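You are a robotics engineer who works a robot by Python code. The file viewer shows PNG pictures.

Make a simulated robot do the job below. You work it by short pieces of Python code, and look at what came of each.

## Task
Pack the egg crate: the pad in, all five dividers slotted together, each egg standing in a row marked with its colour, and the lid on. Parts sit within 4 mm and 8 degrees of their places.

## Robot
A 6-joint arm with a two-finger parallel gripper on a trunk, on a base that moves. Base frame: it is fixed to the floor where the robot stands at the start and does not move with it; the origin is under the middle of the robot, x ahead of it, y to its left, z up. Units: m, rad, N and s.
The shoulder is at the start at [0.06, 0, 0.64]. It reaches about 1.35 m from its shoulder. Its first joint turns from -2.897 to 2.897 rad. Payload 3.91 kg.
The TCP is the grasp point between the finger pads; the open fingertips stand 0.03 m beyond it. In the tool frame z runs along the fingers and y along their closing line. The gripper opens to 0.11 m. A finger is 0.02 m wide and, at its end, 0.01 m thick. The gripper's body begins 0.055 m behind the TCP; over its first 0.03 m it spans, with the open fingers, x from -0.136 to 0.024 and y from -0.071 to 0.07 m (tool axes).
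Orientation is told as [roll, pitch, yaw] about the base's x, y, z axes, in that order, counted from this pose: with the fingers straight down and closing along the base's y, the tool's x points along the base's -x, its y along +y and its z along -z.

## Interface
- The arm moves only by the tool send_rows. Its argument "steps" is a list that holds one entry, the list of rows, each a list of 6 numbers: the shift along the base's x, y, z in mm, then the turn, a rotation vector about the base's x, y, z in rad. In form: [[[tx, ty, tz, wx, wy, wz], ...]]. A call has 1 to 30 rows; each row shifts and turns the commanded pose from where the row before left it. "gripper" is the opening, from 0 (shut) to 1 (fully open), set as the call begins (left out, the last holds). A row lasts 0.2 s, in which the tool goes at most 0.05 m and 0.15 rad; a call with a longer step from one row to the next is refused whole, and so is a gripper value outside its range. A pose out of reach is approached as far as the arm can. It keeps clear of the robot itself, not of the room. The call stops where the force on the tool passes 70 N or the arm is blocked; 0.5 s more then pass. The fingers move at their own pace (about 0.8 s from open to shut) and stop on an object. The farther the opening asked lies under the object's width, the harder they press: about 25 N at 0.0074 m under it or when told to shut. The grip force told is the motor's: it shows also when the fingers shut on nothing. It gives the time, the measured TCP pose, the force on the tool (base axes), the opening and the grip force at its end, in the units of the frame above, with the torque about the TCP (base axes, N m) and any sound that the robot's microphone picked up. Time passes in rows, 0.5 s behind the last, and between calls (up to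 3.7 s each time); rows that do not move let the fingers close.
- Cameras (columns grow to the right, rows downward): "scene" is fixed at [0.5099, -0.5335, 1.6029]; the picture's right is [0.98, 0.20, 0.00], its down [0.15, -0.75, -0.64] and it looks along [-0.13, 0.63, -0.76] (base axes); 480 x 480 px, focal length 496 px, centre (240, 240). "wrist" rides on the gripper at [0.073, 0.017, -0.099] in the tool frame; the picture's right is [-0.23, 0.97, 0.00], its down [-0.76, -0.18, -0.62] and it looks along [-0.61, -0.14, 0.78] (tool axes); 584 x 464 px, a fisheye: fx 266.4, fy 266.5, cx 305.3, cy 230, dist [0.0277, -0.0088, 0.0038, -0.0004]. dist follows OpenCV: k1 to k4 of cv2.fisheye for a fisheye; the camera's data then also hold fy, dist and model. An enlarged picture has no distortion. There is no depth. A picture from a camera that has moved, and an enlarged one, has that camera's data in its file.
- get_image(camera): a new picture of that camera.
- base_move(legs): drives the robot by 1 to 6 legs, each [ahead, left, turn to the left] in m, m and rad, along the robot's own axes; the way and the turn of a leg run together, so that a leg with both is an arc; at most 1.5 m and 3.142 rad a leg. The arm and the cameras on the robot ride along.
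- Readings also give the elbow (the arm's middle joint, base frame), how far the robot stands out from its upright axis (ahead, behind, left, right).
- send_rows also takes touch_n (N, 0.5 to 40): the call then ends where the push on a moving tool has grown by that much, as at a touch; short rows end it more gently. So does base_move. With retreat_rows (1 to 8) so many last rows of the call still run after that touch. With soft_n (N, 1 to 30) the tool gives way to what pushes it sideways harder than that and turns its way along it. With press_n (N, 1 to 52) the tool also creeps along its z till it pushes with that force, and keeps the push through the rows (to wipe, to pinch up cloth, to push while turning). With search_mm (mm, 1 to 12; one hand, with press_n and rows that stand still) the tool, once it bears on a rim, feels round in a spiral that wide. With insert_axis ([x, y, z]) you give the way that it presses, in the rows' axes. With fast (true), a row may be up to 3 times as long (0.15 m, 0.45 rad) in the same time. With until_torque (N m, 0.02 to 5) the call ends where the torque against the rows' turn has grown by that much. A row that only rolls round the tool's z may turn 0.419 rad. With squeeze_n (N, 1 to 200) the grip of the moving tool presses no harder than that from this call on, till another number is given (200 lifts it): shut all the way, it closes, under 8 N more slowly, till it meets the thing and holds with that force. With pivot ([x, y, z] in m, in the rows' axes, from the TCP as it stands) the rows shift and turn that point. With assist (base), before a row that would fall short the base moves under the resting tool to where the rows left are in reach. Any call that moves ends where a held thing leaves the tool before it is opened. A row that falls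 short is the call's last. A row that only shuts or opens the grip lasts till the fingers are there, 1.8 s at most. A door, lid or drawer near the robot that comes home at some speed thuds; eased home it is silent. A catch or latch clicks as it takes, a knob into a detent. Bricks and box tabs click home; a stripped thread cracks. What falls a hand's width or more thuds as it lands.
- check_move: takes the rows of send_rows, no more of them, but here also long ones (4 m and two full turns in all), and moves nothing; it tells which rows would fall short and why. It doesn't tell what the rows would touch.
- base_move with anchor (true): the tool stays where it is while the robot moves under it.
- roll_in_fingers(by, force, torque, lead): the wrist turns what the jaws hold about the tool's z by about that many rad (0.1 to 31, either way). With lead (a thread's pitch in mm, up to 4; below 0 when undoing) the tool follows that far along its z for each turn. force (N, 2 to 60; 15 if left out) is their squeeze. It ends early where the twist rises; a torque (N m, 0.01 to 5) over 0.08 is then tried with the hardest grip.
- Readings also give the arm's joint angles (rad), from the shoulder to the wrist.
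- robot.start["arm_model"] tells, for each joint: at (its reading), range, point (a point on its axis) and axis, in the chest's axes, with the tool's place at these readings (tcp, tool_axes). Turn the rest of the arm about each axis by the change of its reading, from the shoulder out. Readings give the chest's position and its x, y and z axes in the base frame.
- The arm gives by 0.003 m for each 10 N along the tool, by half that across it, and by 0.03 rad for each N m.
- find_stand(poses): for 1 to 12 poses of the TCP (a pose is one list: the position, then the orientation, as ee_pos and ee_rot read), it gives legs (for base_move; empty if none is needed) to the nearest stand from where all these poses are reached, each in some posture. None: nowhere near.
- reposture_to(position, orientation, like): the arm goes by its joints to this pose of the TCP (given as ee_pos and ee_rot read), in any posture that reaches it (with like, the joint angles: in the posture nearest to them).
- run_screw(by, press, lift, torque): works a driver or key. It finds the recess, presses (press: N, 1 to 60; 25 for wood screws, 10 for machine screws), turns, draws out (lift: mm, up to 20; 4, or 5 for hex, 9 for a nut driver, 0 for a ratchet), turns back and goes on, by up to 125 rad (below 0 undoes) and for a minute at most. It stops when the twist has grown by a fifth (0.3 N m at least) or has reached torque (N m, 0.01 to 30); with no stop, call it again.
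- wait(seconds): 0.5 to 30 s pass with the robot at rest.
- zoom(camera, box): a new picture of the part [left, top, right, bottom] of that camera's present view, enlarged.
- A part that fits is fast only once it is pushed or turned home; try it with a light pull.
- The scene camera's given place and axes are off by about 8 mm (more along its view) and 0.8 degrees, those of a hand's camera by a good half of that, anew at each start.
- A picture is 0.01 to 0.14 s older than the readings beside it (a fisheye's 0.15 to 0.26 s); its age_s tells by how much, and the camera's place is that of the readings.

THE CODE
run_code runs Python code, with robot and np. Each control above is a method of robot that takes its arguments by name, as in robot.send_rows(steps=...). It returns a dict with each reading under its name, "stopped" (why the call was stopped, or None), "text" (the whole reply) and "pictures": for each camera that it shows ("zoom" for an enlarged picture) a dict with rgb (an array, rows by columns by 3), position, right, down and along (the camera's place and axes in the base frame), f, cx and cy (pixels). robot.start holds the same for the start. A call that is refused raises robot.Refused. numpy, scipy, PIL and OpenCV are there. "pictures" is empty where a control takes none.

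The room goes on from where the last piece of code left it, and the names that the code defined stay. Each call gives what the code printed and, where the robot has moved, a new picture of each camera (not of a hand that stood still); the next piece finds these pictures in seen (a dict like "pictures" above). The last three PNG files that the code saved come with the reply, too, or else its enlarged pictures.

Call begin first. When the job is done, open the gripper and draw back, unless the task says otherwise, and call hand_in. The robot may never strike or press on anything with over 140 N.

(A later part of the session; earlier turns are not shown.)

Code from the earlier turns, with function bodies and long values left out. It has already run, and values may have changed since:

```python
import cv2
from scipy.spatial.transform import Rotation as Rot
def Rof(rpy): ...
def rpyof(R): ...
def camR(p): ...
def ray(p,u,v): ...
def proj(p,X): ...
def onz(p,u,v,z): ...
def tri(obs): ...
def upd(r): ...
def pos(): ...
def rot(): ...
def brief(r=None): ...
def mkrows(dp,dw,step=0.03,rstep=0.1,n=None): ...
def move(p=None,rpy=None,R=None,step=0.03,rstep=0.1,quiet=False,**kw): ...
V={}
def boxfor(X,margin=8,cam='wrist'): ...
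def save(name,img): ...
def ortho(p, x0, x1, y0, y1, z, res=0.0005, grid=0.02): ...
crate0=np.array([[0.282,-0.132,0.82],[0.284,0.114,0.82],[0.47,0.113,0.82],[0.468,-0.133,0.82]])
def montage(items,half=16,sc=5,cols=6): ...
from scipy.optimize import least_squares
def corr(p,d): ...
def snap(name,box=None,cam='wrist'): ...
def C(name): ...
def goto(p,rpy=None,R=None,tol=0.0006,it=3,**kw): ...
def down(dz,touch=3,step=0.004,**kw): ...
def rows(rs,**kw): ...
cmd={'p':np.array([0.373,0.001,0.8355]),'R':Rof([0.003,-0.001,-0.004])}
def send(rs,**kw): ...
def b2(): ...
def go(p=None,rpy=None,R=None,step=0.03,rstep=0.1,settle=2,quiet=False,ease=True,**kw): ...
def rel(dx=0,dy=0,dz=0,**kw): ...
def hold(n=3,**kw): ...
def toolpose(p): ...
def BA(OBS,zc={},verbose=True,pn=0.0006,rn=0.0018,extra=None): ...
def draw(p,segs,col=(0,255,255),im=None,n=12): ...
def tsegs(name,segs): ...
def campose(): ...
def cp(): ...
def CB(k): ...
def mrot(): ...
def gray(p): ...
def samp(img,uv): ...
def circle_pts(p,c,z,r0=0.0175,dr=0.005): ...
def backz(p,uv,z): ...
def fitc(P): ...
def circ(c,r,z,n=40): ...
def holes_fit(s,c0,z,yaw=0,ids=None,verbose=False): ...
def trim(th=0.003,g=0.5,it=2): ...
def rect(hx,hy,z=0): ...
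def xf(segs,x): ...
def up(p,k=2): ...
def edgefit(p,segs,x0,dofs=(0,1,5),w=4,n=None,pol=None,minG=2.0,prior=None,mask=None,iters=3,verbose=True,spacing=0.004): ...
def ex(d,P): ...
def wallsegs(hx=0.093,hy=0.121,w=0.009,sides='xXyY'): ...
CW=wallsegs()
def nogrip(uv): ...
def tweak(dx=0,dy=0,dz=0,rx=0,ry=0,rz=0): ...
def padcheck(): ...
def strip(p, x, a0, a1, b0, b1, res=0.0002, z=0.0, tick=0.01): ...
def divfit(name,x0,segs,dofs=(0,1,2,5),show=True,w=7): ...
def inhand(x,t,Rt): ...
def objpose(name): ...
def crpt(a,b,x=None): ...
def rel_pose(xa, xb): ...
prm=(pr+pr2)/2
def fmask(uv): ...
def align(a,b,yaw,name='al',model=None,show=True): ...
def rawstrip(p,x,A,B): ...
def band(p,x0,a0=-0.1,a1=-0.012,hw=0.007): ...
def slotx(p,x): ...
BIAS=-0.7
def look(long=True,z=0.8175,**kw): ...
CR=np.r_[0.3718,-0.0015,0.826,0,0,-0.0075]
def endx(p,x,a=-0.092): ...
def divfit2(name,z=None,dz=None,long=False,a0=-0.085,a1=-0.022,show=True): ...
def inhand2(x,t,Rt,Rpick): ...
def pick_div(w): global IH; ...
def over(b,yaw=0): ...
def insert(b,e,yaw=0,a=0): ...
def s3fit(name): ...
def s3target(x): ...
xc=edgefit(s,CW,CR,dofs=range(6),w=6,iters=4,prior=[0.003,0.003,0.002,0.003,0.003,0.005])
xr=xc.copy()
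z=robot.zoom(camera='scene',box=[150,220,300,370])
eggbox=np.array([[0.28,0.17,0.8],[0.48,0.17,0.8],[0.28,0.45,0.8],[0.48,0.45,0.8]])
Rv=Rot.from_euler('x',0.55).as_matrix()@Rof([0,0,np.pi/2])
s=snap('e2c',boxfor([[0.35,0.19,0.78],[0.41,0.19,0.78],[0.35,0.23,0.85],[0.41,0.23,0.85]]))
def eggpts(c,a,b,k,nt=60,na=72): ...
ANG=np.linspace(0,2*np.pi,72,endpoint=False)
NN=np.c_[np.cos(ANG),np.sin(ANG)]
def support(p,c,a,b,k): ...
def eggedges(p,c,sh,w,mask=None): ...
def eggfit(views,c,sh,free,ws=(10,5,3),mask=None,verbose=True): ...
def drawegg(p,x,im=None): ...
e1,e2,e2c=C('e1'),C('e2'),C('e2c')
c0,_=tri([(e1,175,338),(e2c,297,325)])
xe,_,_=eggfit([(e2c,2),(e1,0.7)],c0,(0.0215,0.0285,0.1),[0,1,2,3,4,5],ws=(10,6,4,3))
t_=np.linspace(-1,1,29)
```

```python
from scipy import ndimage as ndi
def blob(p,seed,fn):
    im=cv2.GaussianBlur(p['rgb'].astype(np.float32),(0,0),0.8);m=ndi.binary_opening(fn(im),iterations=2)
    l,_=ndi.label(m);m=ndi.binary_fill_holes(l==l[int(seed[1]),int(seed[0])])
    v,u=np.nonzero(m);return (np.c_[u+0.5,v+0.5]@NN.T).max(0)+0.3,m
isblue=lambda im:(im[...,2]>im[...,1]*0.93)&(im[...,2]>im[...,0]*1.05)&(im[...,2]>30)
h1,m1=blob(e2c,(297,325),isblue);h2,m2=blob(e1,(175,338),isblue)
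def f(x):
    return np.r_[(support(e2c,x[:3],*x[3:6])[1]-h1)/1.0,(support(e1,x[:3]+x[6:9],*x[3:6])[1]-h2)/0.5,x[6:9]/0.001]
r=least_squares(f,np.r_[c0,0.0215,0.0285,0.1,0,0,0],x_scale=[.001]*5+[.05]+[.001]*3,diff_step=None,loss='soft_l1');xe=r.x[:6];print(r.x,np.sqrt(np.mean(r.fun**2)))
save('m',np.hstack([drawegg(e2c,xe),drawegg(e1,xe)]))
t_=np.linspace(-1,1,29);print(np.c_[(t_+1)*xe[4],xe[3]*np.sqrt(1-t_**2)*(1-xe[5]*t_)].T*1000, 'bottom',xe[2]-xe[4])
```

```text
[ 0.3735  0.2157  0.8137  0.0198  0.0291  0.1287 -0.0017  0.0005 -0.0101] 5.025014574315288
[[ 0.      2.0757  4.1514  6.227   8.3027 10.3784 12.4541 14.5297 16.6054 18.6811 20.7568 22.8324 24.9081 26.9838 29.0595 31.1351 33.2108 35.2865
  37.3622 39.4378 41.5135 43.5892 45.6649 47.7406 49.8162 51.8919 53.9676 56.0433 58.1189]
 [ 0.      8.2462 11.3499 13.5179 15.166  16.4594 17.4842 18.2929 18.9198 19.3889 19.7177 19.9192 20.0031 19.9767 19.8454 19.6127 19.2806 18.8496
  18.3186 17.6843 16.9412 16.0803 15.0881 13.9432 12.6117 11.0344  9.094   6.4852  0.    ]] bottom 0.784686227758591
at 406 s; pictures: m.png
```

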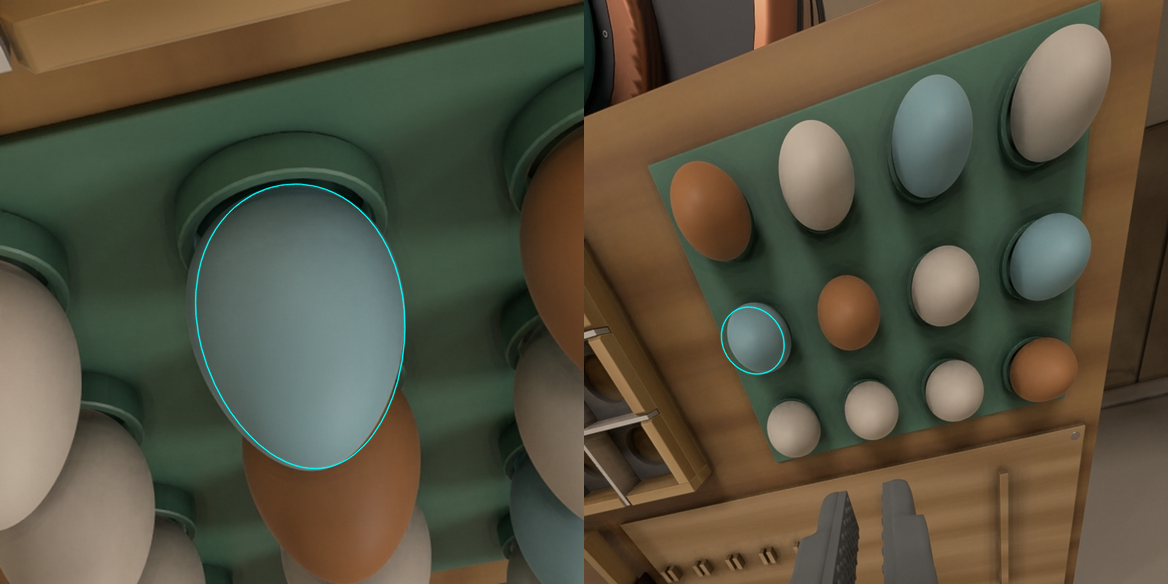

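```python
def eggedges(p,c,sh,w,mask=None):
    uv,h=support(p,c,*sh)
    if 'chr' not in p:
        g=cv2.GaussianBlur(p['rgb'].astype(np.float32),(0,0),0.8)+6
        p['chr']=np.dstack([np.log(g[...,0]/g[...,1])*100,np.log(g[...,2]/g[...,1])*100,np.log(g.sum(-1))*25]).astype(np.float32)
    g=p['chr']
    o=np.arange(-w-1,w+1.01,0.25);I=samp(g,uv[:,None]+NN[:,None]*o[None,:,None])
    G=np.linalg.norm(I[:,4:]-I[:,:-4],axis=-1);oo=o[2:-2];j=G.argmax(1)
    H,W=g.shape[:2]
    ok=(G.max(1)>2)&(j>0)&(j<len(oo)-1)&(uv[:,0]>w+2)&(uv[:,0]<W-w-2)&(uv[:,1]>w+2)&(uv[:,1]<H-w-2)
    if mask is not None: ok&=mask(uv)
    return ok,h+oo[j]
xe,_,_=eggfit([(e2c,1.5),(e1,0.7)],[0.3738,0.2185,0.8125],(0.0212,0.0288,0.13),[0,1,2,3,4,5],ws=(4,3,2,2))
xe2,_,_=eggfit([(e2c,1.5)],xe[:3],xe[3:],[0,2,3,4,5],ws=(3,2,2))
save('m',np.hstack([drawegg(e2c,xe2),drawegg(e1,xe)]))
for x_ in (xe,xe2):
    t_=np.linspace(-1,1,29);print(np.round(np.c_[(t_+1)*x_[4],x_[3]*np.sqrt(1-t_**2)*(1-x_[5]*t_)].T*1000,1), 'bottom',x_[2]-x_[4])
```

```text
egg [0.3745 0.2189 0.8124 0.0211 0.0293 0.1961] n 110 inl 82
egg [0.3745 0.2189 0.8124 0.0211 0.0293 0.1967] n 71 inl 71
[[ 0.   2.1  4.2  6.3  8.4 10.5 12.6 14.7 16.8 18.9 21.  23.1 25.2 27.2 29.3 31.4 33.5 35.6 37.7 39.8 41.9 44.  46.1 48.2 50.3 52.4 54.5 56.6 58.7]
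 [ 0.   9.2 12.7 15.1 16.8 18.2 19.2 20.  20.6 21.1 21.3 21.5 21.5 21.3 21.1 20.7 20.3 19.7 19.1 18.3 17.4 16.5 15.4 14.1 12.7 11.   9.   6.4  0. ]] bottom 0.7830852129956997
[[ 0.   2.1  4.2  6.3  8.4 10.5 12.6 14.7 16.8 18.9 21.  23.1 25.2 27.2 29.3 31.4 33.5 35.6 37.7 39.8 41.9 44.  46.1 48.2 50.3 52.4 54.5 56.6 58.7]
 [ 0.   9.3 12.7 15.1 16.8 18.2 19.2 20.1 20.7 21.1 21.3 21.5 21.5 21.3 21.1 20.7 20.3 19.7 19.1 18.3 17.4 16.5 15.4 14.1 12.7 11.   9.   6.4  0. ]] bottom 0.7830930020115872
at 406 s; pictures: m.png
```

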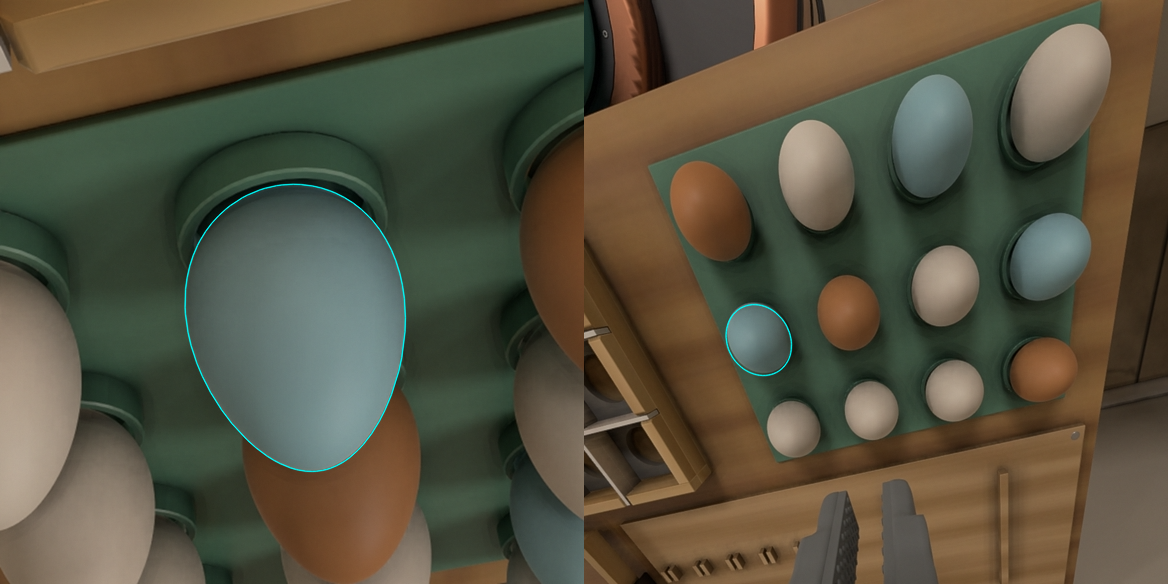

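```python
SH=np.array([0.0211,0.0293,0.196]);EZ=0.8124
seeds={(0,0):(127,211),(0,1):(233,175),(0,2):(349,136),(0,3):(476,93),(1,0):(175,338),(1,1):(265,312),(1,2):(361,286),(1,3):(466,256),(2,0):(210,429),(2,1):(287,410),(2,2):(371,390),(2,3):(459,369)}
COL={(0,0):'brown',(1,0):'blue',(2,0):'white',(0,1):'white',(1,1):'brown',(2,1):'white',(0,2):'blue',(1,2):'white',(2,2):'white',(0,3):'white',(1,3):'blue',(2,3):'brown'}
EG={};im=e1['rgb'].copy()
for k,uv in seeds.items():
    c=onz(e1,*uv,EZ);x,_,_=eggfit([(e1,0.7)],c,SH,[0,1],ws=(7,4,3),verbose=False);x2,n,ni=eggfit([(e1,0.7)],x[:3],SH,[0,1,3],ws=(3,),verbose=False);EG[k]=x[:3];im=drawegg(e1,x,im)
    print(k,COL[k],x[:3],'a',round(x2[3]*1000,2),n,ni,e1['rgb'][uv[1],uv[0]])
save('m',im)
go([0.376,0.16,0.95],[0,0,np.pi/2],step=0.015,rstep=0.07,gripper=0.49)
go([EG[1,0][0]-0.002,EG[1,0][1],0.92],[0,0,0],settle=3)
```

```text
(0, 0) brown [0.3078 0.2201 0.8124] a 20.99 72 56 [111  70  39]
(0, 1) white [0.3082 0.2857 0.8124] a 21.16 72 67 [154 136 119]
(0, 2) blue [0.3087 0.3514 0.8124] a 21.19 72 52 [104 124 122]
(0, 3) white [0.3091 0.4167 0.8124] a 21.28 58 41 [158 141 124]
(1, 0) blue [0.3732 0.2196 0.8124] a 21.02 66 58 [102 122 120]
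(1, 1) brown [0.3735 0.285  0.8124] a 21.37 72 61 [145 100  67]
(1, 2) white [0.3743 0.3504 0.8124] a 21.47 71 56 [175 159 140]
(1, 3) blue [0.3748 0.4161 0.8124] a 21.28 59 50 [121 144 142]
(2, 0) white [0.4388 0.2191 0.8124] a 21.34 67 52 [158 141 123]
(2, 1) white [0.4393 0.2844 0.8124] a 21.43 72 58 [178 162 143]
(2, 2) white [0.4398 0.35   0.8124] a 21.68 71 56 [181 164 145]
(2, 3) brown [0.4403 0.4154 0.8124] a 21.48 68 44 [150 102  66]
t 408.2 cmd [0.376 0.16  0.95 ] err [ 2.4 -0.3 -0.4] rot [0.0, 0.001, 1.571] F [0.0, -0.14, -0.12] T [0.02, 0.03, 0.02] w 0.0543 ff 0.0  
t 412.4 cmd [0.3712 0.2196 0.92  ] err [ 2.8 -0.6 -1.1] rot [0.0, 0.003, 0.001] F [0.07, -0.01, -0.3] T [-0.02, 0.0, 0.03] w 0.0543 ff 0.2
at 412 s; pictures: scene, wrist, m.png
```

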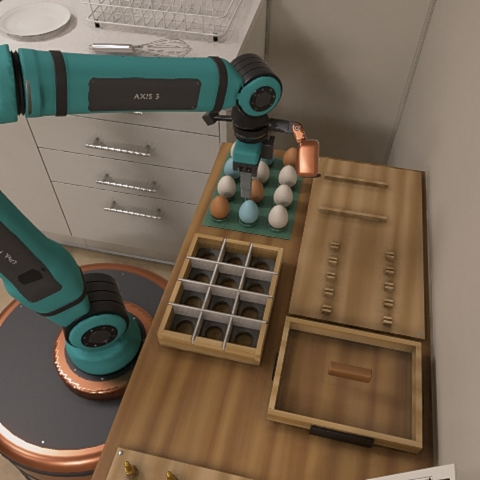

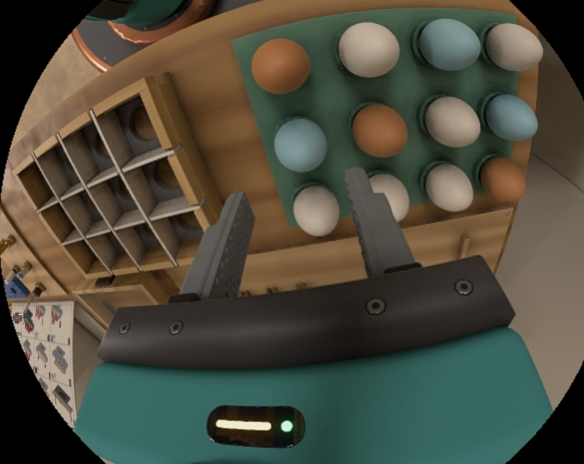

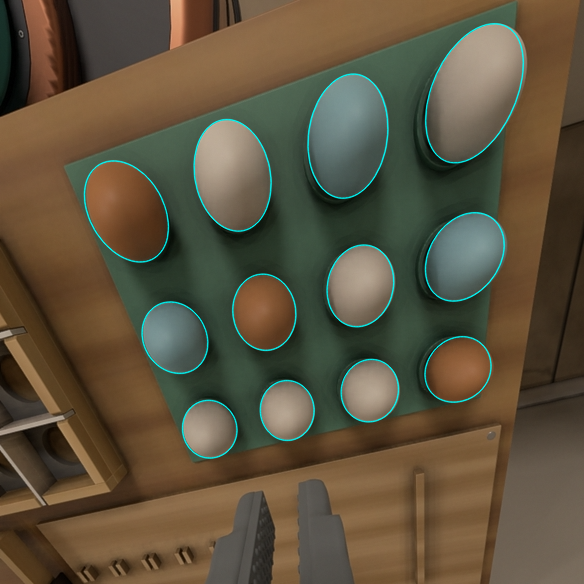

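```python
def egglook(c,free=[0,1],name='eg',show=True,ws=(9,5,3)):
    s=snap(name,[220,80,380,240]);t,Rt=toolpose(V[name])
    x,n,ni=eggfit([(s,2)],c,SH,free,ws=ws,verbose=False)
    d=Rt.T@(x[:3]-t)*1000
    print('egg',x[:3],'in tool',np.round(d,1),'n',n,ni,'tool z',round(t[2],4))
    if show: save('m',drawegg(s,x))
    return x,t,Rt,d
go([cmd['p'][0],cmd['p'][1],0.878],step=0.01,settle=3)
x,t,Rt,d=egglook(EG[1,0])
go([cmd['p'][0]-d[0]/1000*0.8,cmd['p'][1]+(d[1]-BIAS)/1000*0.8,0.850],step=0.004,touch_n=2,ease=False)
x,t,Rt,d=egglook(EG[1,0])
```

```text
t 414.5 cmd [0.3712 0.2196 0.878 ] err [ 5.1 -0.3  0.9] rot [0.0, 0.003, 0.001] F [0.1, 0.11, -0.11] T [-0.02, 0.01, -0.02] w 0.0543 ff 0.0  
egg [0.3749 0.2165 0.8124] in tool [ 1.5 -0.1 64.1] n 62 42 tool z 0.8765
t 416.7 cmd [0.37   0.2201 0.85  ] err [ 1.3 -0.2 -0.3] rot [0.0, 0.003, 0.001] F [0.04, 0.11, 0.23] T [-0.02, 0.01, 0.0] w 0.0543 ff 0.0  
egg [0.3736 0.2175 0.8124] in tool [-2.4 -0.4 35.4] n 56 38 tool z 0.8478
at 417 s; pictures: scene, wrist, m.png
```

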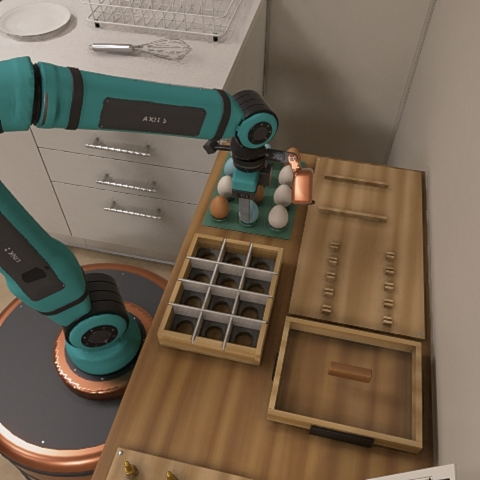

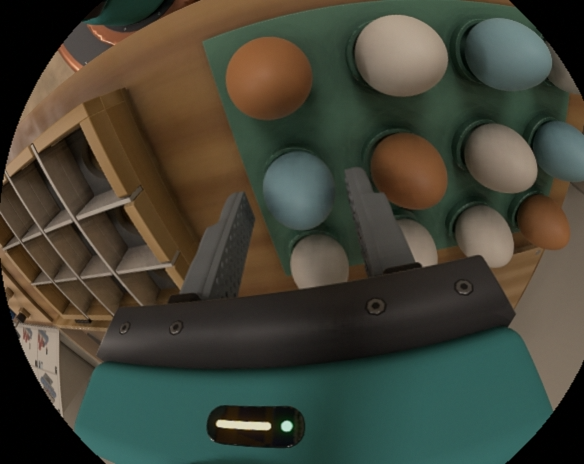

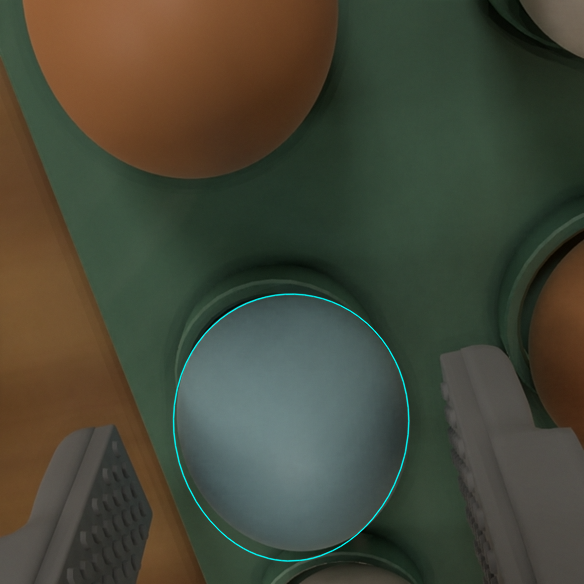

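```python
def egglook(c,free=[0,1,2],name='eg',show=True,ws=(9,6,4,3)):
    s=snap(name,[225,115,375,265]);t,Rt=toolpose(V[name])
    x,n,ni=eggfit([(s,2)],c,SH,free,ws=ws,verbose=False)
    d=Rt.T@(x[:3]-t)*1000
    print('egg',x[:3],'in tool',np.round(d,1),'n',n,ni,'tool z',round(t[2],4))
    if show: save('m',drawegg(s,x))
    return x,t,Rt,d
x,t,Rt,d=egglook(EG[1,0]-[0,0.002,0.003])
s=C('eg');x2,_,_=eggfit([(s,2)],x[:3],SH,[0,1,2,3,4,5],ws=(4,3));save('m2',drawegg(s,x2))
```

```text
egg [0.3756 0.2167 0.8062] in tool [-4.4 -1.3 41.6] n 59 45 tool z 0.8478
egg [0.3994 0.2101 0.7671 0.0271 0.0378 0.3631] n 59 inl 51
at 417 s; pictures: m.png, m2.png
```

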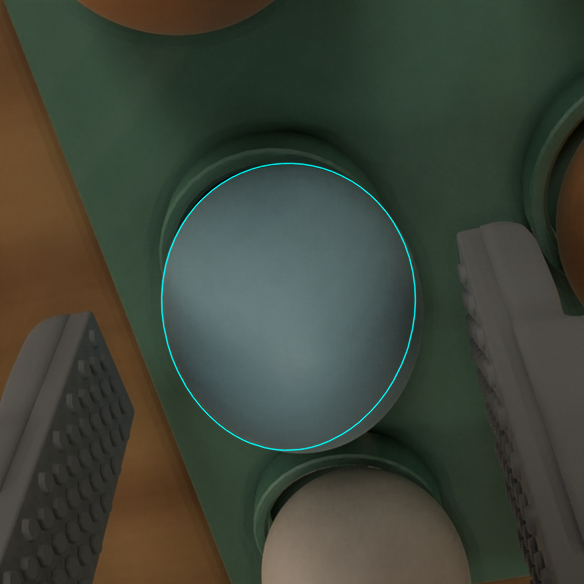

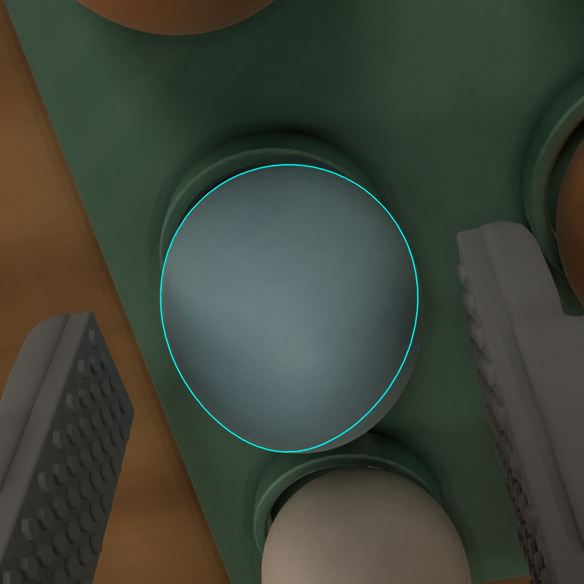

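```python
def support(p,c,a,b,k,tx=0,ty=0):
    P=eggpts([0,0,0],a,b,k)
    if tx or ty: P=Rot.from_rotvec([-ty,tx,0]).apply(P)
    uv=proj(p,P+c);d=uv@NN.T;j=d.argmax(0);return uv[j],d.max(0)
def eggedges(p,c,sh,w,mask=None):
    uv,h=support(p,c,*sh)
    if 'chr2' not in p:
        g=cv2.GaussianBlur(p['rgb'].astype(np.float32),(0,0),1.0)+4
        p['chr2']=np.dstack([np.log(g[...,0]/g[...,1])*100,np.log(g[...,2]/g[...,1])*100,np.log(g.sum(-1))*20]).astype(np.float32)
    g=p['chr2'];T=np.c_[-NN[:,1],NN[:,0]]
    o=np.arange(-w-2,w+2.01,0.25);I=np.mean([samp(g,uv[:,None]+NN[:,None]*o[None,:,None]+T[:,None]*k) for k in(-3,-1.5,0,1.5,3)],0)
    G=np.linalg.norm(I[:,10:]-I[:,:-10],axis=-1);oo=o[5:-5];j=G.argmax(1)
    H,W=g.shape[:2]
    ok=(G.max(1)>4)&(j>0)&(j<len(oo)-1)&(uv[:,0]>w+2)&(uv[:,0]<W-w-2)&(uv[:,1]>w+2)&(uv[:,1]<H-w-2)
    if mask is not None: ok&=mask(uv)
    return ok,h+oo[j]
def eggfit(views,x0,free,ws=(10,5,3),mask=None,verbose=True,pri=None,voff=0):
    x=np.array(x0,float);sc=np.array([.001]*5+[.05,.03,.03]);nv=len(views)
    pri=np.array([.01,.01,.002,.001,.002,.1,.1,.1]) if pri is None else np.array(pri)
    off=np.zeros((nv,3))
    for w in ws:
        E=[eggedges(p,x[:3]+off[i],x[3:],w*m,mask) for i,(p,m) in enumerate(views)];xi=x.copy()
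        def f(y):
            xx=xi.copy();xx[free]=xi[free]+y[:len(free)]*sc[free];of=off+y[len(free):].reshape(-1,3)*0.001 if voff else off
            r=np.concatenate([(support(p,xx[:3]+of[i],*xx[3:])[1]-h)[ok]/(0.5*m) for i,((p,m),(ok,h)) in enumerate(zip(views,E))])
            r=np.sign(r)*np.sqrt(np.log1p((r/1.5)**2))*1.5
            return np.r_[r,((xx-x0)/pri)[free],(of/voff).ravel() if voff else []]
        r=least_squares(lambda y:f(y-1),np.ones(len(free)+(3*nv if voff else 0)),diff_step=0.02,max_nfev=15);y=r.x-1;x[free]=xi[free]+y[:len(free)]*sc[free]
        if voff: off=off+y[len(free):].reshape(-1,3)*0.001
    n=sum(e[0].sum() for e in E);ni=(np.abs(r.fun[:n])<1.2).sum()
    if verbose: print('egg',x,'n',n,'inl',ni,np.round(off*1000,1).tolist() if voff else '')
    eggfit.off=off
    return x,n,ni
s=C('eg')
x,_,_=eggfit([(s,2),(e2c,1.5),(e1,0.7)],np.r_[0.3738,0.2182,0.8115,0.0213,0.0288,0.15,0,0.05],list(range(8)),ws=(8,6,4,3),voff=0.001)
save('m',np.hstack([drawegg(p,np.r_[x[:3]+eggfit.off[i],x[3:]]) for i,p in enumerate((s,e2c))]))
```

```text
egg [0.3734 0.2192 0.812  0.0211 0.0287 0.1651 0.0099 0.1384] n 209 inl 192 [[0.5, -1.1, -1.9], [1.1, 0.4, -0.3], [-0.2, 1.2, 1.2]]
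at 417 s; pictures: m.png
```

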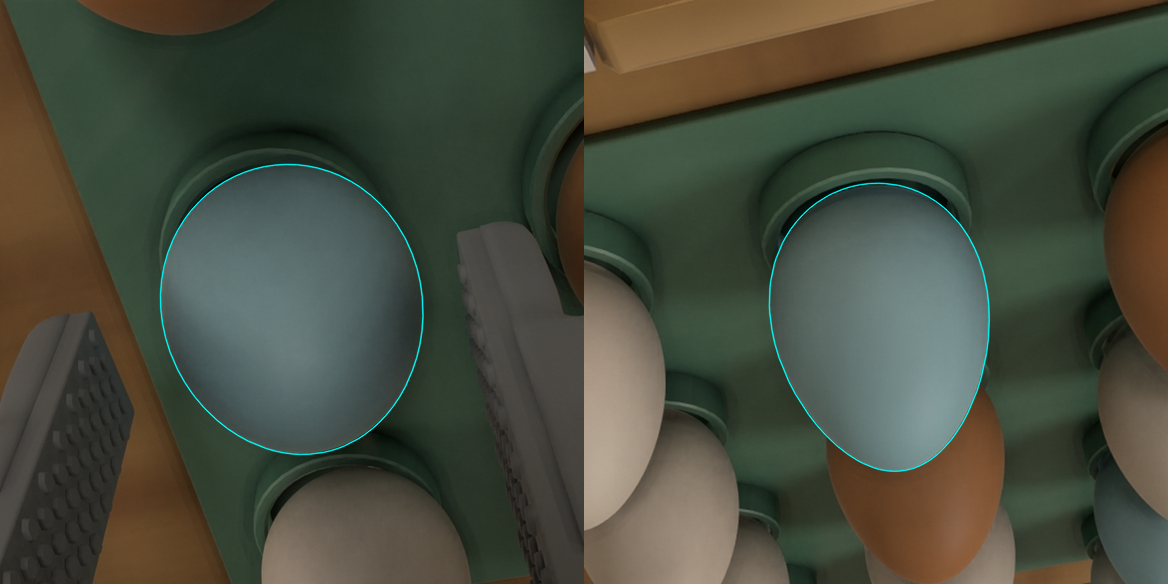

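```python
SH=np.array([0.0211,0.0287,0.165])
s1=snap('e3',[200,20,480,300])
im=s1['rgb'].copy();im2=e1['rgb'].copy()
for k in [(0,0),(0,1),(1,0),(1,1)]:
    x,n,ni=eggfit([(s1,1.2),(e1,0.7)],np.r_[EG[k][:2]-[0,0.001],0.811,SH,0,0],[0,1,2,6,7],ws=(10,7,4,3),voff=0.001)
    im=drawegg(s1,np.r_[x[:3]+eggfit.off[0],x[3:]],im)
save('m',im)
z=robot.zoom(camera='scene',box=[200,165,280,245]);save('m2',z['pictures']['zoom']['rgb'])
```

```text
egg [ 0.3078  0.2195  0.8112  0.0211  0.0287  0.165  -0.0357  0.0843] n 144 inl 140 [[0.2, -0.8, -0.1], [-0.2, 0.8, 0.1]]
egg [0.3087 0.2853 0.8128 0.0211 0.0287 0.165  0.0172 0.1417] n 144 inl 141 [[-0.1, -0.9, -1.9], [0.2, 1.1, 2.4]]
egg [ 0.3734  0.2194  0.8122  0.0211  0.0287  0.165  -0.0018  0.1392] n 138 inl 136 [[0.2, -1.1, -1.2], [-0.2, 1.2, 1.5]]
egg [ 0.3737  0.2847  0.8136  0.0211  0.0287  0.165  -0.0036  0.1191] n 144 inl 130 [[0.2, -1.1, -2.2], [-0.1, 1.2, 2.9]]
at 417 s; pictures: m.png, m2.png
```

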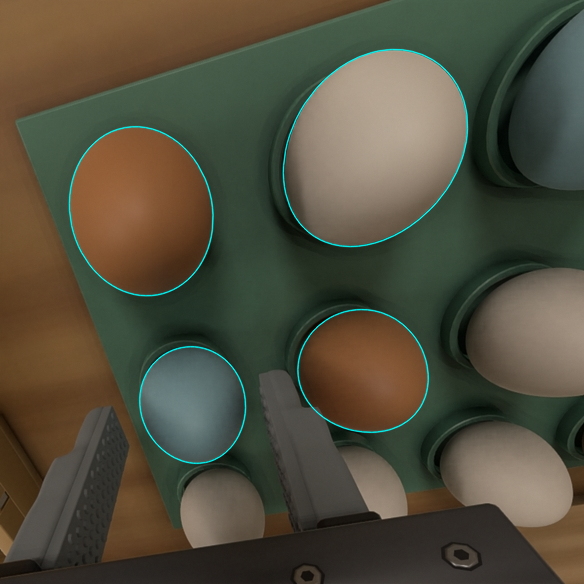

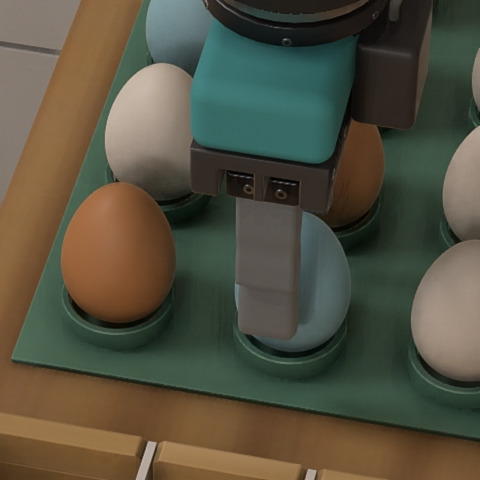

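```python
def axis_of(x): return Rot.from_rotvec([-x[7],x[6],0]).apply([0,0,1])
def egglook(x0,free=[0,1,2,6,7],name='eg',show=True,ws=(9,6,4,3),mask=None,pz=0.001,box=[225,115,375,265]):
    s=snap(name,box);t,Rt=toolpose(V[name])
    x,n,ni=eggfit([(s,2)],x0,free,ws=ws,verbose=False,mask=mask,pri=[.01,.01,pz,.001,.002,.1,.05,.1])
    d=Rt.T@(x[:3]-t)*1000; a=Rt.T@axis_of(x)
    print('egg',x[:3],'lean',np.round(x[6:],3),'| in tool',np.round(d,1),'axis',np.round(a[:2],3),'n',n,ni)
    if show: save('m',drawegg(s,x))
    return x,t,Rt,d
HG=0.0373 # fingertip height above the egg's bottom
def Regg(x): return Rot.from_rotvec([-x[7],x[6],0]).as_matrix()@Rof([0,0,0])
x=np.r_[0.3736,0.2186,0.8115,SH,0,0.135]
ax=axis_of(x);tg=x[:3]+ax*(HG-SH[1]+0.03)
go(tg+[-0.002,0.001,0],R=Regg(x),step=0.003,rstep=0.03,touch_n=2,settle=3)
x,t,Rt,d=egglook(x)
```

```text
t 418.9 cmd [0.3716 0.2248 0.8497] err [ 3.3 -1.2 -2. ] rot [-0.132, 0.0, 0.001] F [-0.01, 0.25, -0.23] T [-0.01, 0.0, 0.0] w 0.0543 ff 0.0  
egg [0.3743 0.2184 0.8128] lean [-0.019  0.139] | in tool [ 1.   0.4 36.6] axis [0.018 0.006] n 71 68
at 419 s; pictures: scene, wrist, m.png
```

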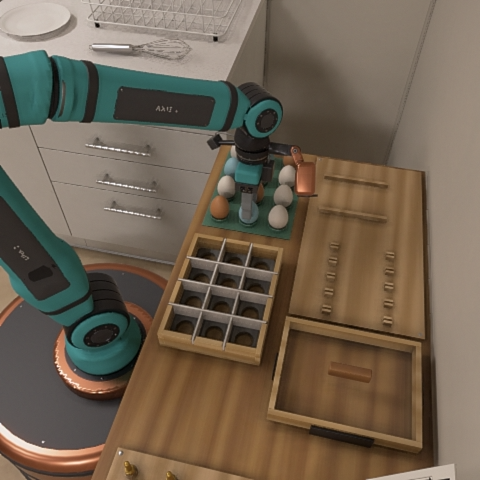

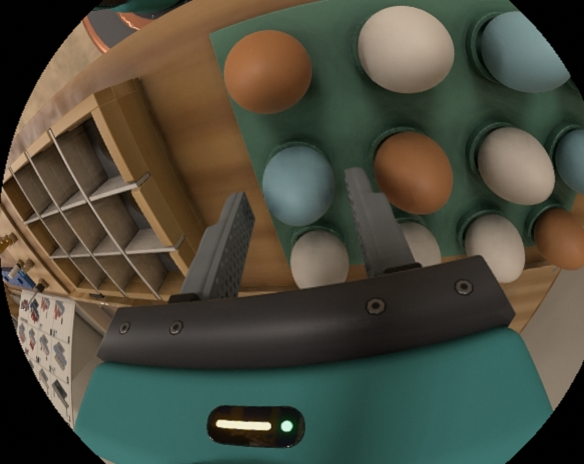

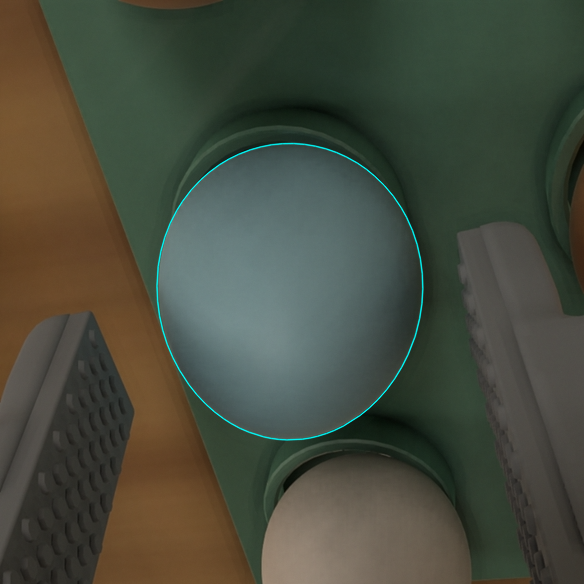

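```python
tweak(dx=-0.7,dy=0.9,dz=1.8)
hold(3,gripper=0.40)
x,t,Rt,d=egglook(x,show=False)
hold(8,gripper=0.0,squeeze_n=6)
hold(3)
x,t,Rt,d=egglook(x,show=False)
rel(dz=4,step=0.001,ease=False)
for i in range(3):
    t,Rt=campose();x0=x.copy();x0[:3]=t+Rt@d/1000
    x,t,Rt,d=egglook(x0,pz=0.003)
    upd(robot.wait(seconds=4));b2()
```

```text
t 420.8 cmd [0.3709 0.2257 0.8515] err [ 2.  -0.2 -2.4] rot [-0.132, 0.0, 0.001] F [-0.11, -0.23, -0.02] T [-0.03, 0.02, 0.02] w 0.044 ff 0.0  
egg [0.3737 0.2179 0.8124] lean [-0.02  0.14] | in tool [-0.7 -0.3 37.7] axis [0.022 0.007] n 71 66
t 423.4 cmd [0.3709 0.2257 0.8515] err [ 1.7 -0.7 -2.2] rot [-0.135, 0.005, 0.001] F [-0.09, 0.1, 0.36] T [-0.03, -0.01, -0.02] w 0.0351 ff 6.3  
t 424.1 cmd [0.3709 0.2257 0.8515] err [ 1.7 -0.7 -2.2] rot [-0.135, 0.005, 0.001] F [-0.02, 0.06, 0.31] T [0.01, -0.01, -0.01] w 0.0351 ff 5.7  
egg [0.3739 0.2178 0.8113] lean [-0.011  0.149] | in tool [-1.1 -0.2 38.4] axis [0.014 0.015] n 63 60
t 425.6 cmd [0.3709 0.2257 0.8555] err [ 2.4 -0.8 -3.4] rot [-0.135, 0.005, 0.001] F [0.25, 0.44, -0.38] T [-0.06, 0.01, -0.01] w 0.0349 ff 5.0  
egg [0.3746 0.2194 0.8142] lean [0.001 0.138] | in tool [-1.  -0.2 38.9] axis [0.003 0.005] n 63 60
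t 429.6 cmd [0.3709 0.2257 0.8555] err [ 2.4 -0.8 -3.5] rot [-0.135, 0.005, 0.001] F [-0.09, -0.06, -0.62] T [0.0, 0.0, 0.01] w 0.0349 ff 5.0  
egg [0.3747 0.2194 0.8143] lean [-0.002  0.139] | in tool [-0.9 -0.2 38.7] axis [0.007 0.005] n 61 57
t 433.6 cmd [0.3709 0.2257 0.8555] err [ 2.4 -0.8 -3.5] rot [-0.135, 0.005, 0.001] F [0.03, 0.03, -0.63] T [0.01, -0.04, -0.02] w 0.0349 ff 5.2  
egg [0.3747 0.2194 0.8143] lean [-0.001  0.139] | in tool [-0.9 -0.2 38.8] axis [0.006 0.005] n 61 57
t 437.6 cmd [0.3709 0.2257 0.8555] err [ 2.4 -0.8 -3.5] rot [-0.135, 0.005, 0.001] F [0.04, 0.13, -0.73] T [0.01, -0.04, 0.0] w 0.0347 ff 5.6
at 438 s; pictures: scene, wrist, m.png
```

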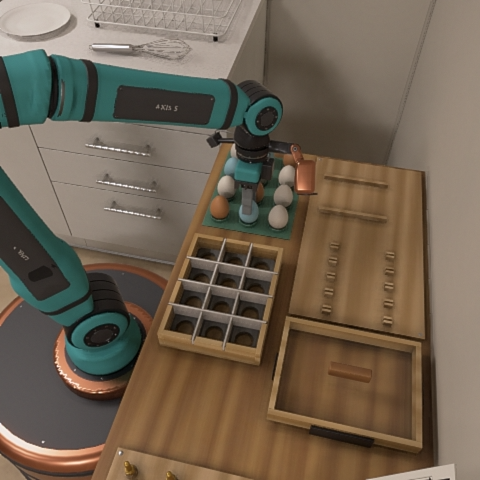

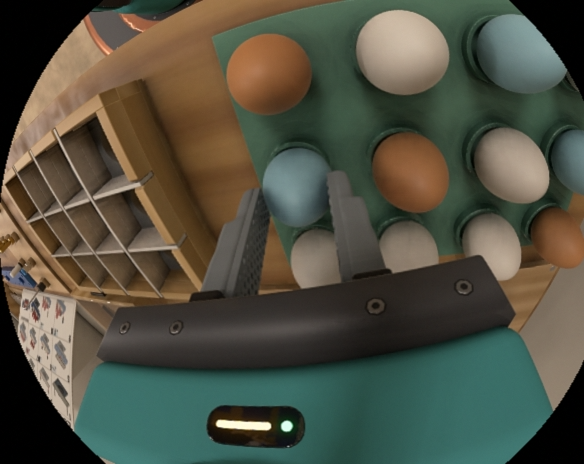

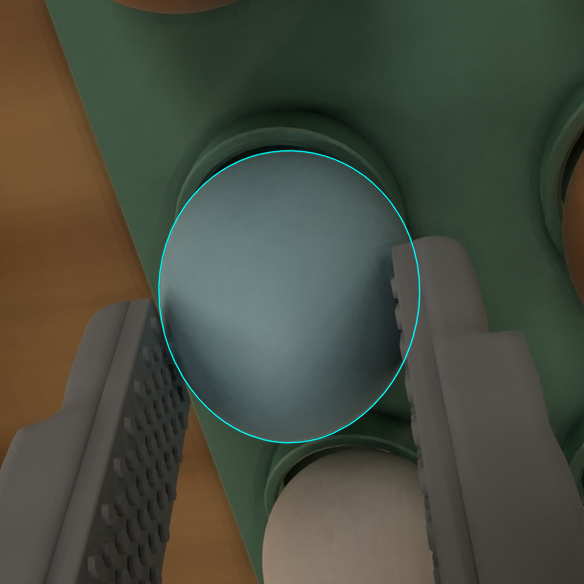

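```python
GRID=[]
for a in(-0.028,0.028):
    for sg in(-1,1):
        for b0,b1 in((-0.108,-0.062),(-0.05,-0.006),(0.006,0.05),(0.062,0.108)): GRID.append(([a+sg*0.0015,b0,-0.0005],[a+sg*0.0015,b1,-0.0005]))
for b in(-0.0563,0.0005,0.0562):
    for sg in(-1,1):
        for a0,a1 in((-0.08,-0.032),(-0.024,0.024),(0.032,0.08)): GRID.append(([a0,b+sg*0.0015,-0.0005],[a1,b+sg*0.0015,-0.0005]))
CG=CW+GRID
def emask(uv):
    u,v=uv[:,0],uv[:,1]
    fing=(v>165)&(u>240-(v-180)*0.4)&(u<352+(v-170)*0.3)
    return nogrip(uv)&~fing&(np.hypot(u-298,v-188)>46)
def eggalign(a,b,d,show=True):
    s=snap('al');t,Rt=toolpose(V['al'])
    xc=edgefit(s,CG,CR,dofs=range(6),mask=emask,w=3,iters=4,prior=[0.003,0.003,0.002,0.003,0.003,0.005],verbose=False)
    c=t+Rt@(np.array(d)/1000)
    e=(Rot.from_euler('xyz',xc[3:]).inv().apply(c-xc[:3])-[a,b,0])*1000
    e[2]+=38.5-28.7
    print('crate',xc,'egg offset',np.round(e,1),'(z: bottom above floor)')
    if show: save('m',draw(up(s),xf(CG,xc)))
    return e
AIN=Rt.T@axis_of(x)
def Rup(AIN):
    R=Rof([0,0,0]);w=R@AIN;return Rot.from_rotvec(np.cross(w,[0,0,1.])).as_matrix()@R
go(cmd['p']+axis_of(x)*0.015,step=0.004,settle=0,quiet=True)
go([cmd['p'][0],cmd['p'][1],0.932],R=Rup(AIN),step=0.012,rstep=0.03,settle=0)
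a,b=0.056,-0.028
tg=crpt(a,b)
go([tg[0]-0.003,tg[1],0.930],step=0.016,settle=3)
e=eggalign(a,b,d)
t,Rt=campose();x0=x.copy();x0[:3]=t+Rt@d/1000;x0[6:]=0
x,t,Rt,d=egglook(x0,pz=0.003,show=False)
```

```text
t 441.1 cmd [0.3709 0.2278 0.932 ] err [ 3.6 -0.9 -0.9] rot [0.009, 0.004, 0.002] F [0.1, 0.2, -0.4] T [-0.01, -0.07, 0.01] w 0.0347 ff 5.5  
t 445.5 cmd [ 0.4246 -0.0299  0.93  ] err [ 2.9 -1.3 -0.2] rot [0.004, 0.004, 0.002] F [-0.3, -0.31, -0.58] T [0.0, 0.04, -0.02] w 0.0347 ff 5.5  
crate [ 0.3721 -0.0017  0.8264  0.0042 -0.0006 -0.0114] egg offset [ 1.4 -1.3 75.3] (z: bottom above floor)
egg [ 0.4291 -0.032   0.8916] lean [0.    0.008] | in tool [-1.  -0.2 39. ] axis [0.003 0.01 ] n 62 58
at 446 s; pictures: scene, wrist, m.png
```

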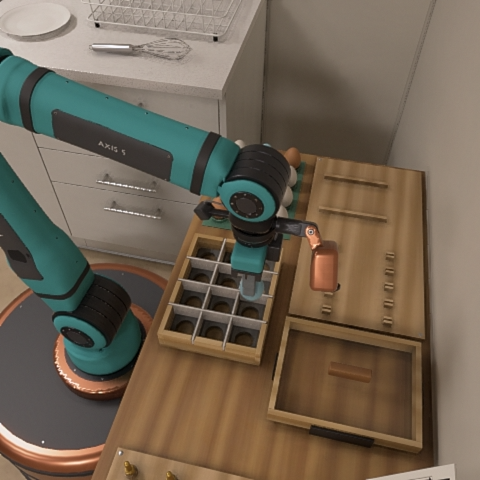

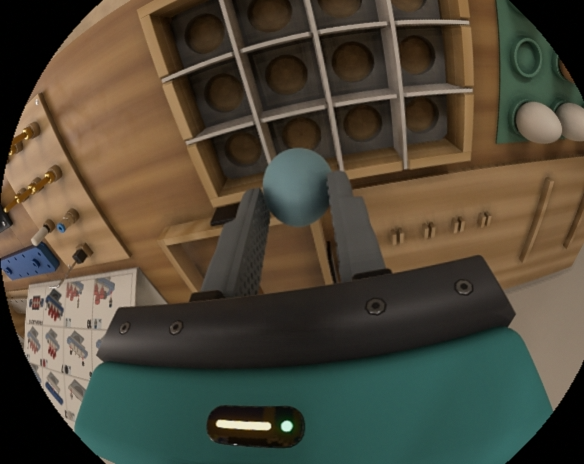

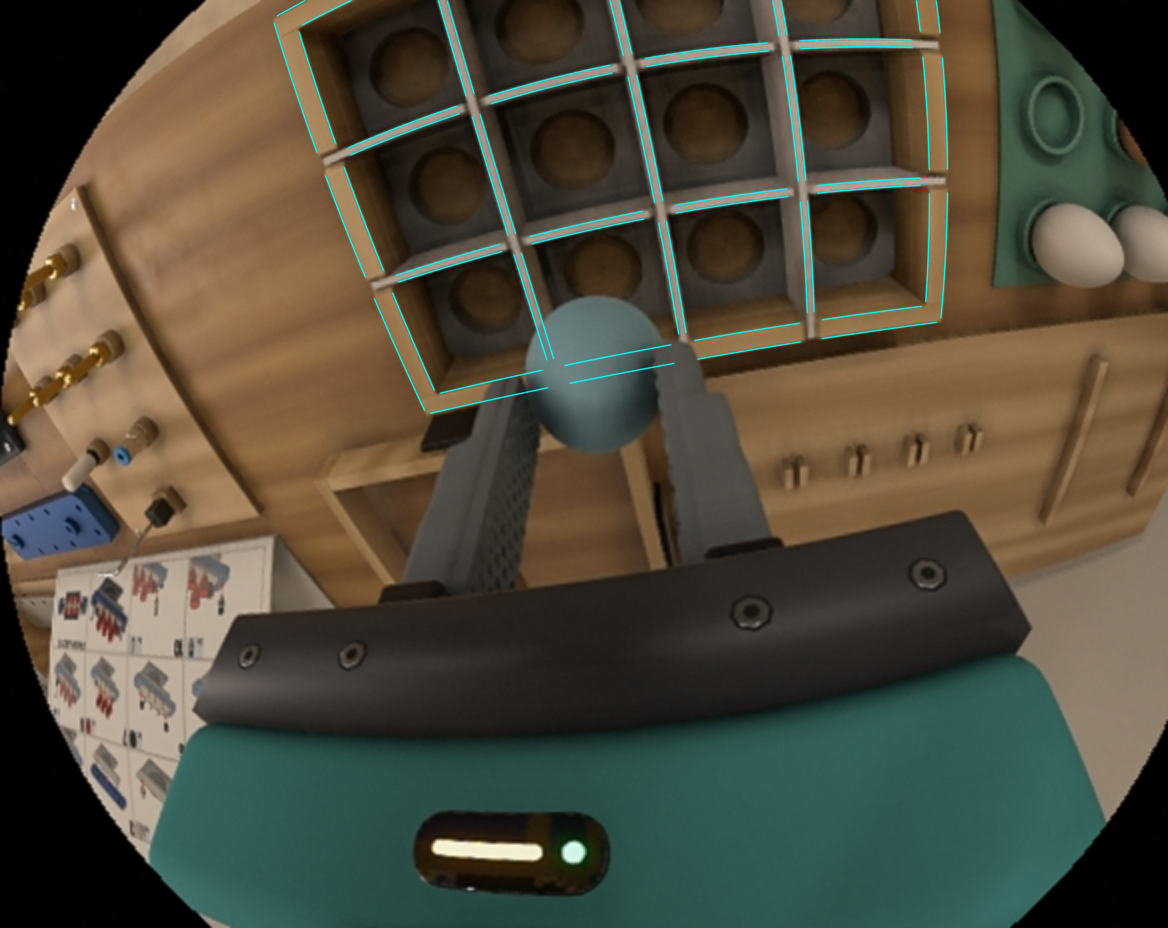

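```python
def hole(a,b): 
    h=Rot.from_euler('z',prm[5]).apply([a,b,0])+prm[:3]; return h[0],h[1]
ha_,hb_=hole(a,b)
e=eggalign(ha_,hb_,d,show=False)
rel(dx=-e[0]*0.8,dy=-e[1]*0.8,dz=16-e[2],step=0.007,touch_n=2.5)
e=eggalign(ha_,hb_,d,show=False)
rel(dx=-e[0]*0.6,dy=-e[1]*0.6,dz=5-e[2],step=0.003,touch_n=2,ease=False)
e=eggalign(ha_,hb_,d,show=False)
rel(dx=-e[0]*0.5,dy=-e[1]*0.5,dz=-1-e[2],step=0.001,touch_n=1.5,ease=False)
hold(4)
e=eggalign(ha_,hb_,d,show=False)
t,Rt=campose();x0=x.copy();x0[:3]=t+Rt@d/1000;x0[6:]=0
x,t,Rt,d2_=egglook(x0,pz=0.003)
```

```text
crate [ 0.3721 -0.0017  0.8264  0.0043 -0.0005 -0.0115] egg offset [ 1.6 -0.9 75.1] (z: bottom above floor)
t 448.7 cmd [ 0.4233 -0.0292  0.8709] err [ 3.8 -0.  -2.1] rot [0.003, 0.004, 0.002] F [0.43, -0.15, -0.95] T [-0.02, 0.0, 0.02] w 0.0347 ff 5.5  
crate [ 0.3719 -0.0003  0.8258  0.0032  0.002  -0.012 ] egg offset [ 0.5 -0.2 14.3] (z: bottom above floor)
t 450.1 cmd [ 0.423  -0.0291  0.8616] err [ 2.9 -0.5 -2. ] rot [0.003, 0.004, 0.002] F [-0.28, 0.06, -0.92] T [0.0, 0.01, -0.03] w 0.0347 ff 5.8  
crate [ 0.3717 -0.0008  0.8259  0.0037  0.0019 -0.0111] egg offset [0.1 0.2 4.9] (z: bottom above floor)
t 452.1 cmd [ 0.423  -0.0291  0.8563] err [ 2.4 -1.   0. ] rot [0.004, 0.004, 0.002] F [-0.7, 0.4, -0.5] T [0.01, -0.04, -0.03] w 0.0347 ff 5.1 STOP stopped in row 7: the force on the tool changed by as much as was asked; the commanded pose now lies on the row's line, as far along as the tool got 
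t 452.9 cmd [ 0.423  -0.0291  0.8563] err [ 2.4 -1.   0. ] rot [0.004, 0.004, 0.002] F [-0.1, 0.38, -0.47] T [0.01, -0.01, 0.0] w 0.0347 ff 4.9  
crate [ 0.3718 -0.0011  0.8258  0.0023  0.0022 -0.0129] egg offset [-0.6 -0.8  0.7] (z: bottom above floor)
egg [ 0.4265 -0.0309  0.8168] lean [-0.001  0.001] | in tool [-0.9 -0.2 38.7] axis [0.006 0.003] n 57 47
at 453 s; pictures: scene, wrist, m.png
```

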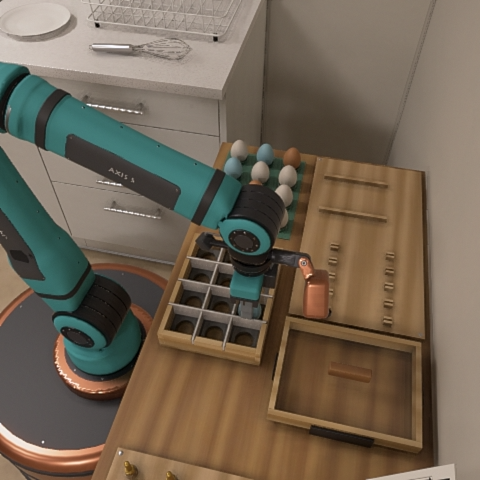

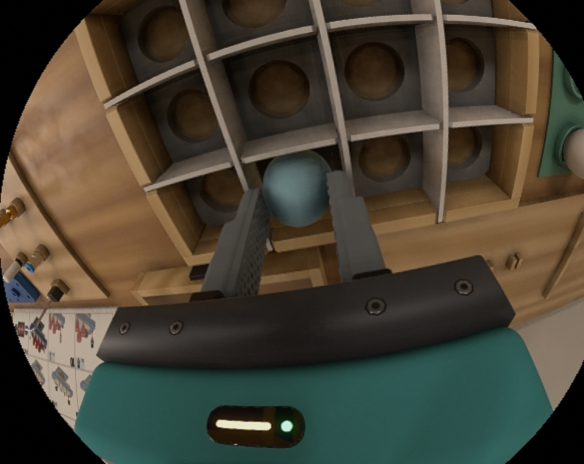

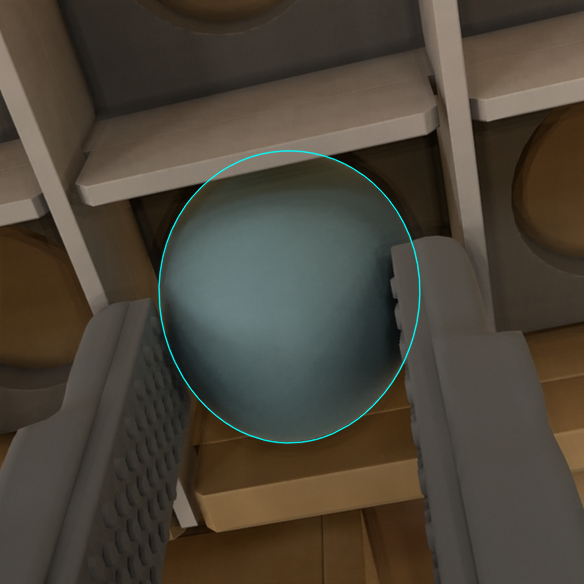

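```python
hold(4,gripper=0.375)
x,t,Rt,d2_=egglook(x,pz=0.001,show=False)
rel(dz=30,step=0.005)
x,t,Rt,d2_=egglook(x,pz=0.001,box=[225,80,375,230])
z=robot.zoom(camera='scene',box=[205,280,285,360]);save('m2',z['pictures']['zoom']['rgb'])
```

```text
t 454.1 cmd [ 0.423  -0.0291  0.8563] err [ 3.3 -0.8  0.1] rot [0.004, 0.005, 0.002] F [-0.05, -0.09, 0.06] T [0.05, 0.0, -0.03] w 0.0409 ff 0.0  
egg [ 0.4305 -0.028   0.8165] lean [0.106 0.087] | in tool [-3.2  2.5 38.2] axis [-0.101  0.088] n 64 54
t 456.4 cmd [ 0.423  -0.0291  0.8863] err [ 3.2 -0.5 -0.5] rot [0.003, 0.005, 0.002] F [0.38, 0.2, 0.05] T [-0.02, 0.04, -0.01] w 0.0409 ff 0.0  
egg [ 0.4288 -0.0267  0.8178] lean [0.066 0.174] | in tool [-1.3  4.5 68.3] axis [-0.06   0.176] n 70 61
at 456 s; pictures: scene, wrist, m.png, m2.png
```

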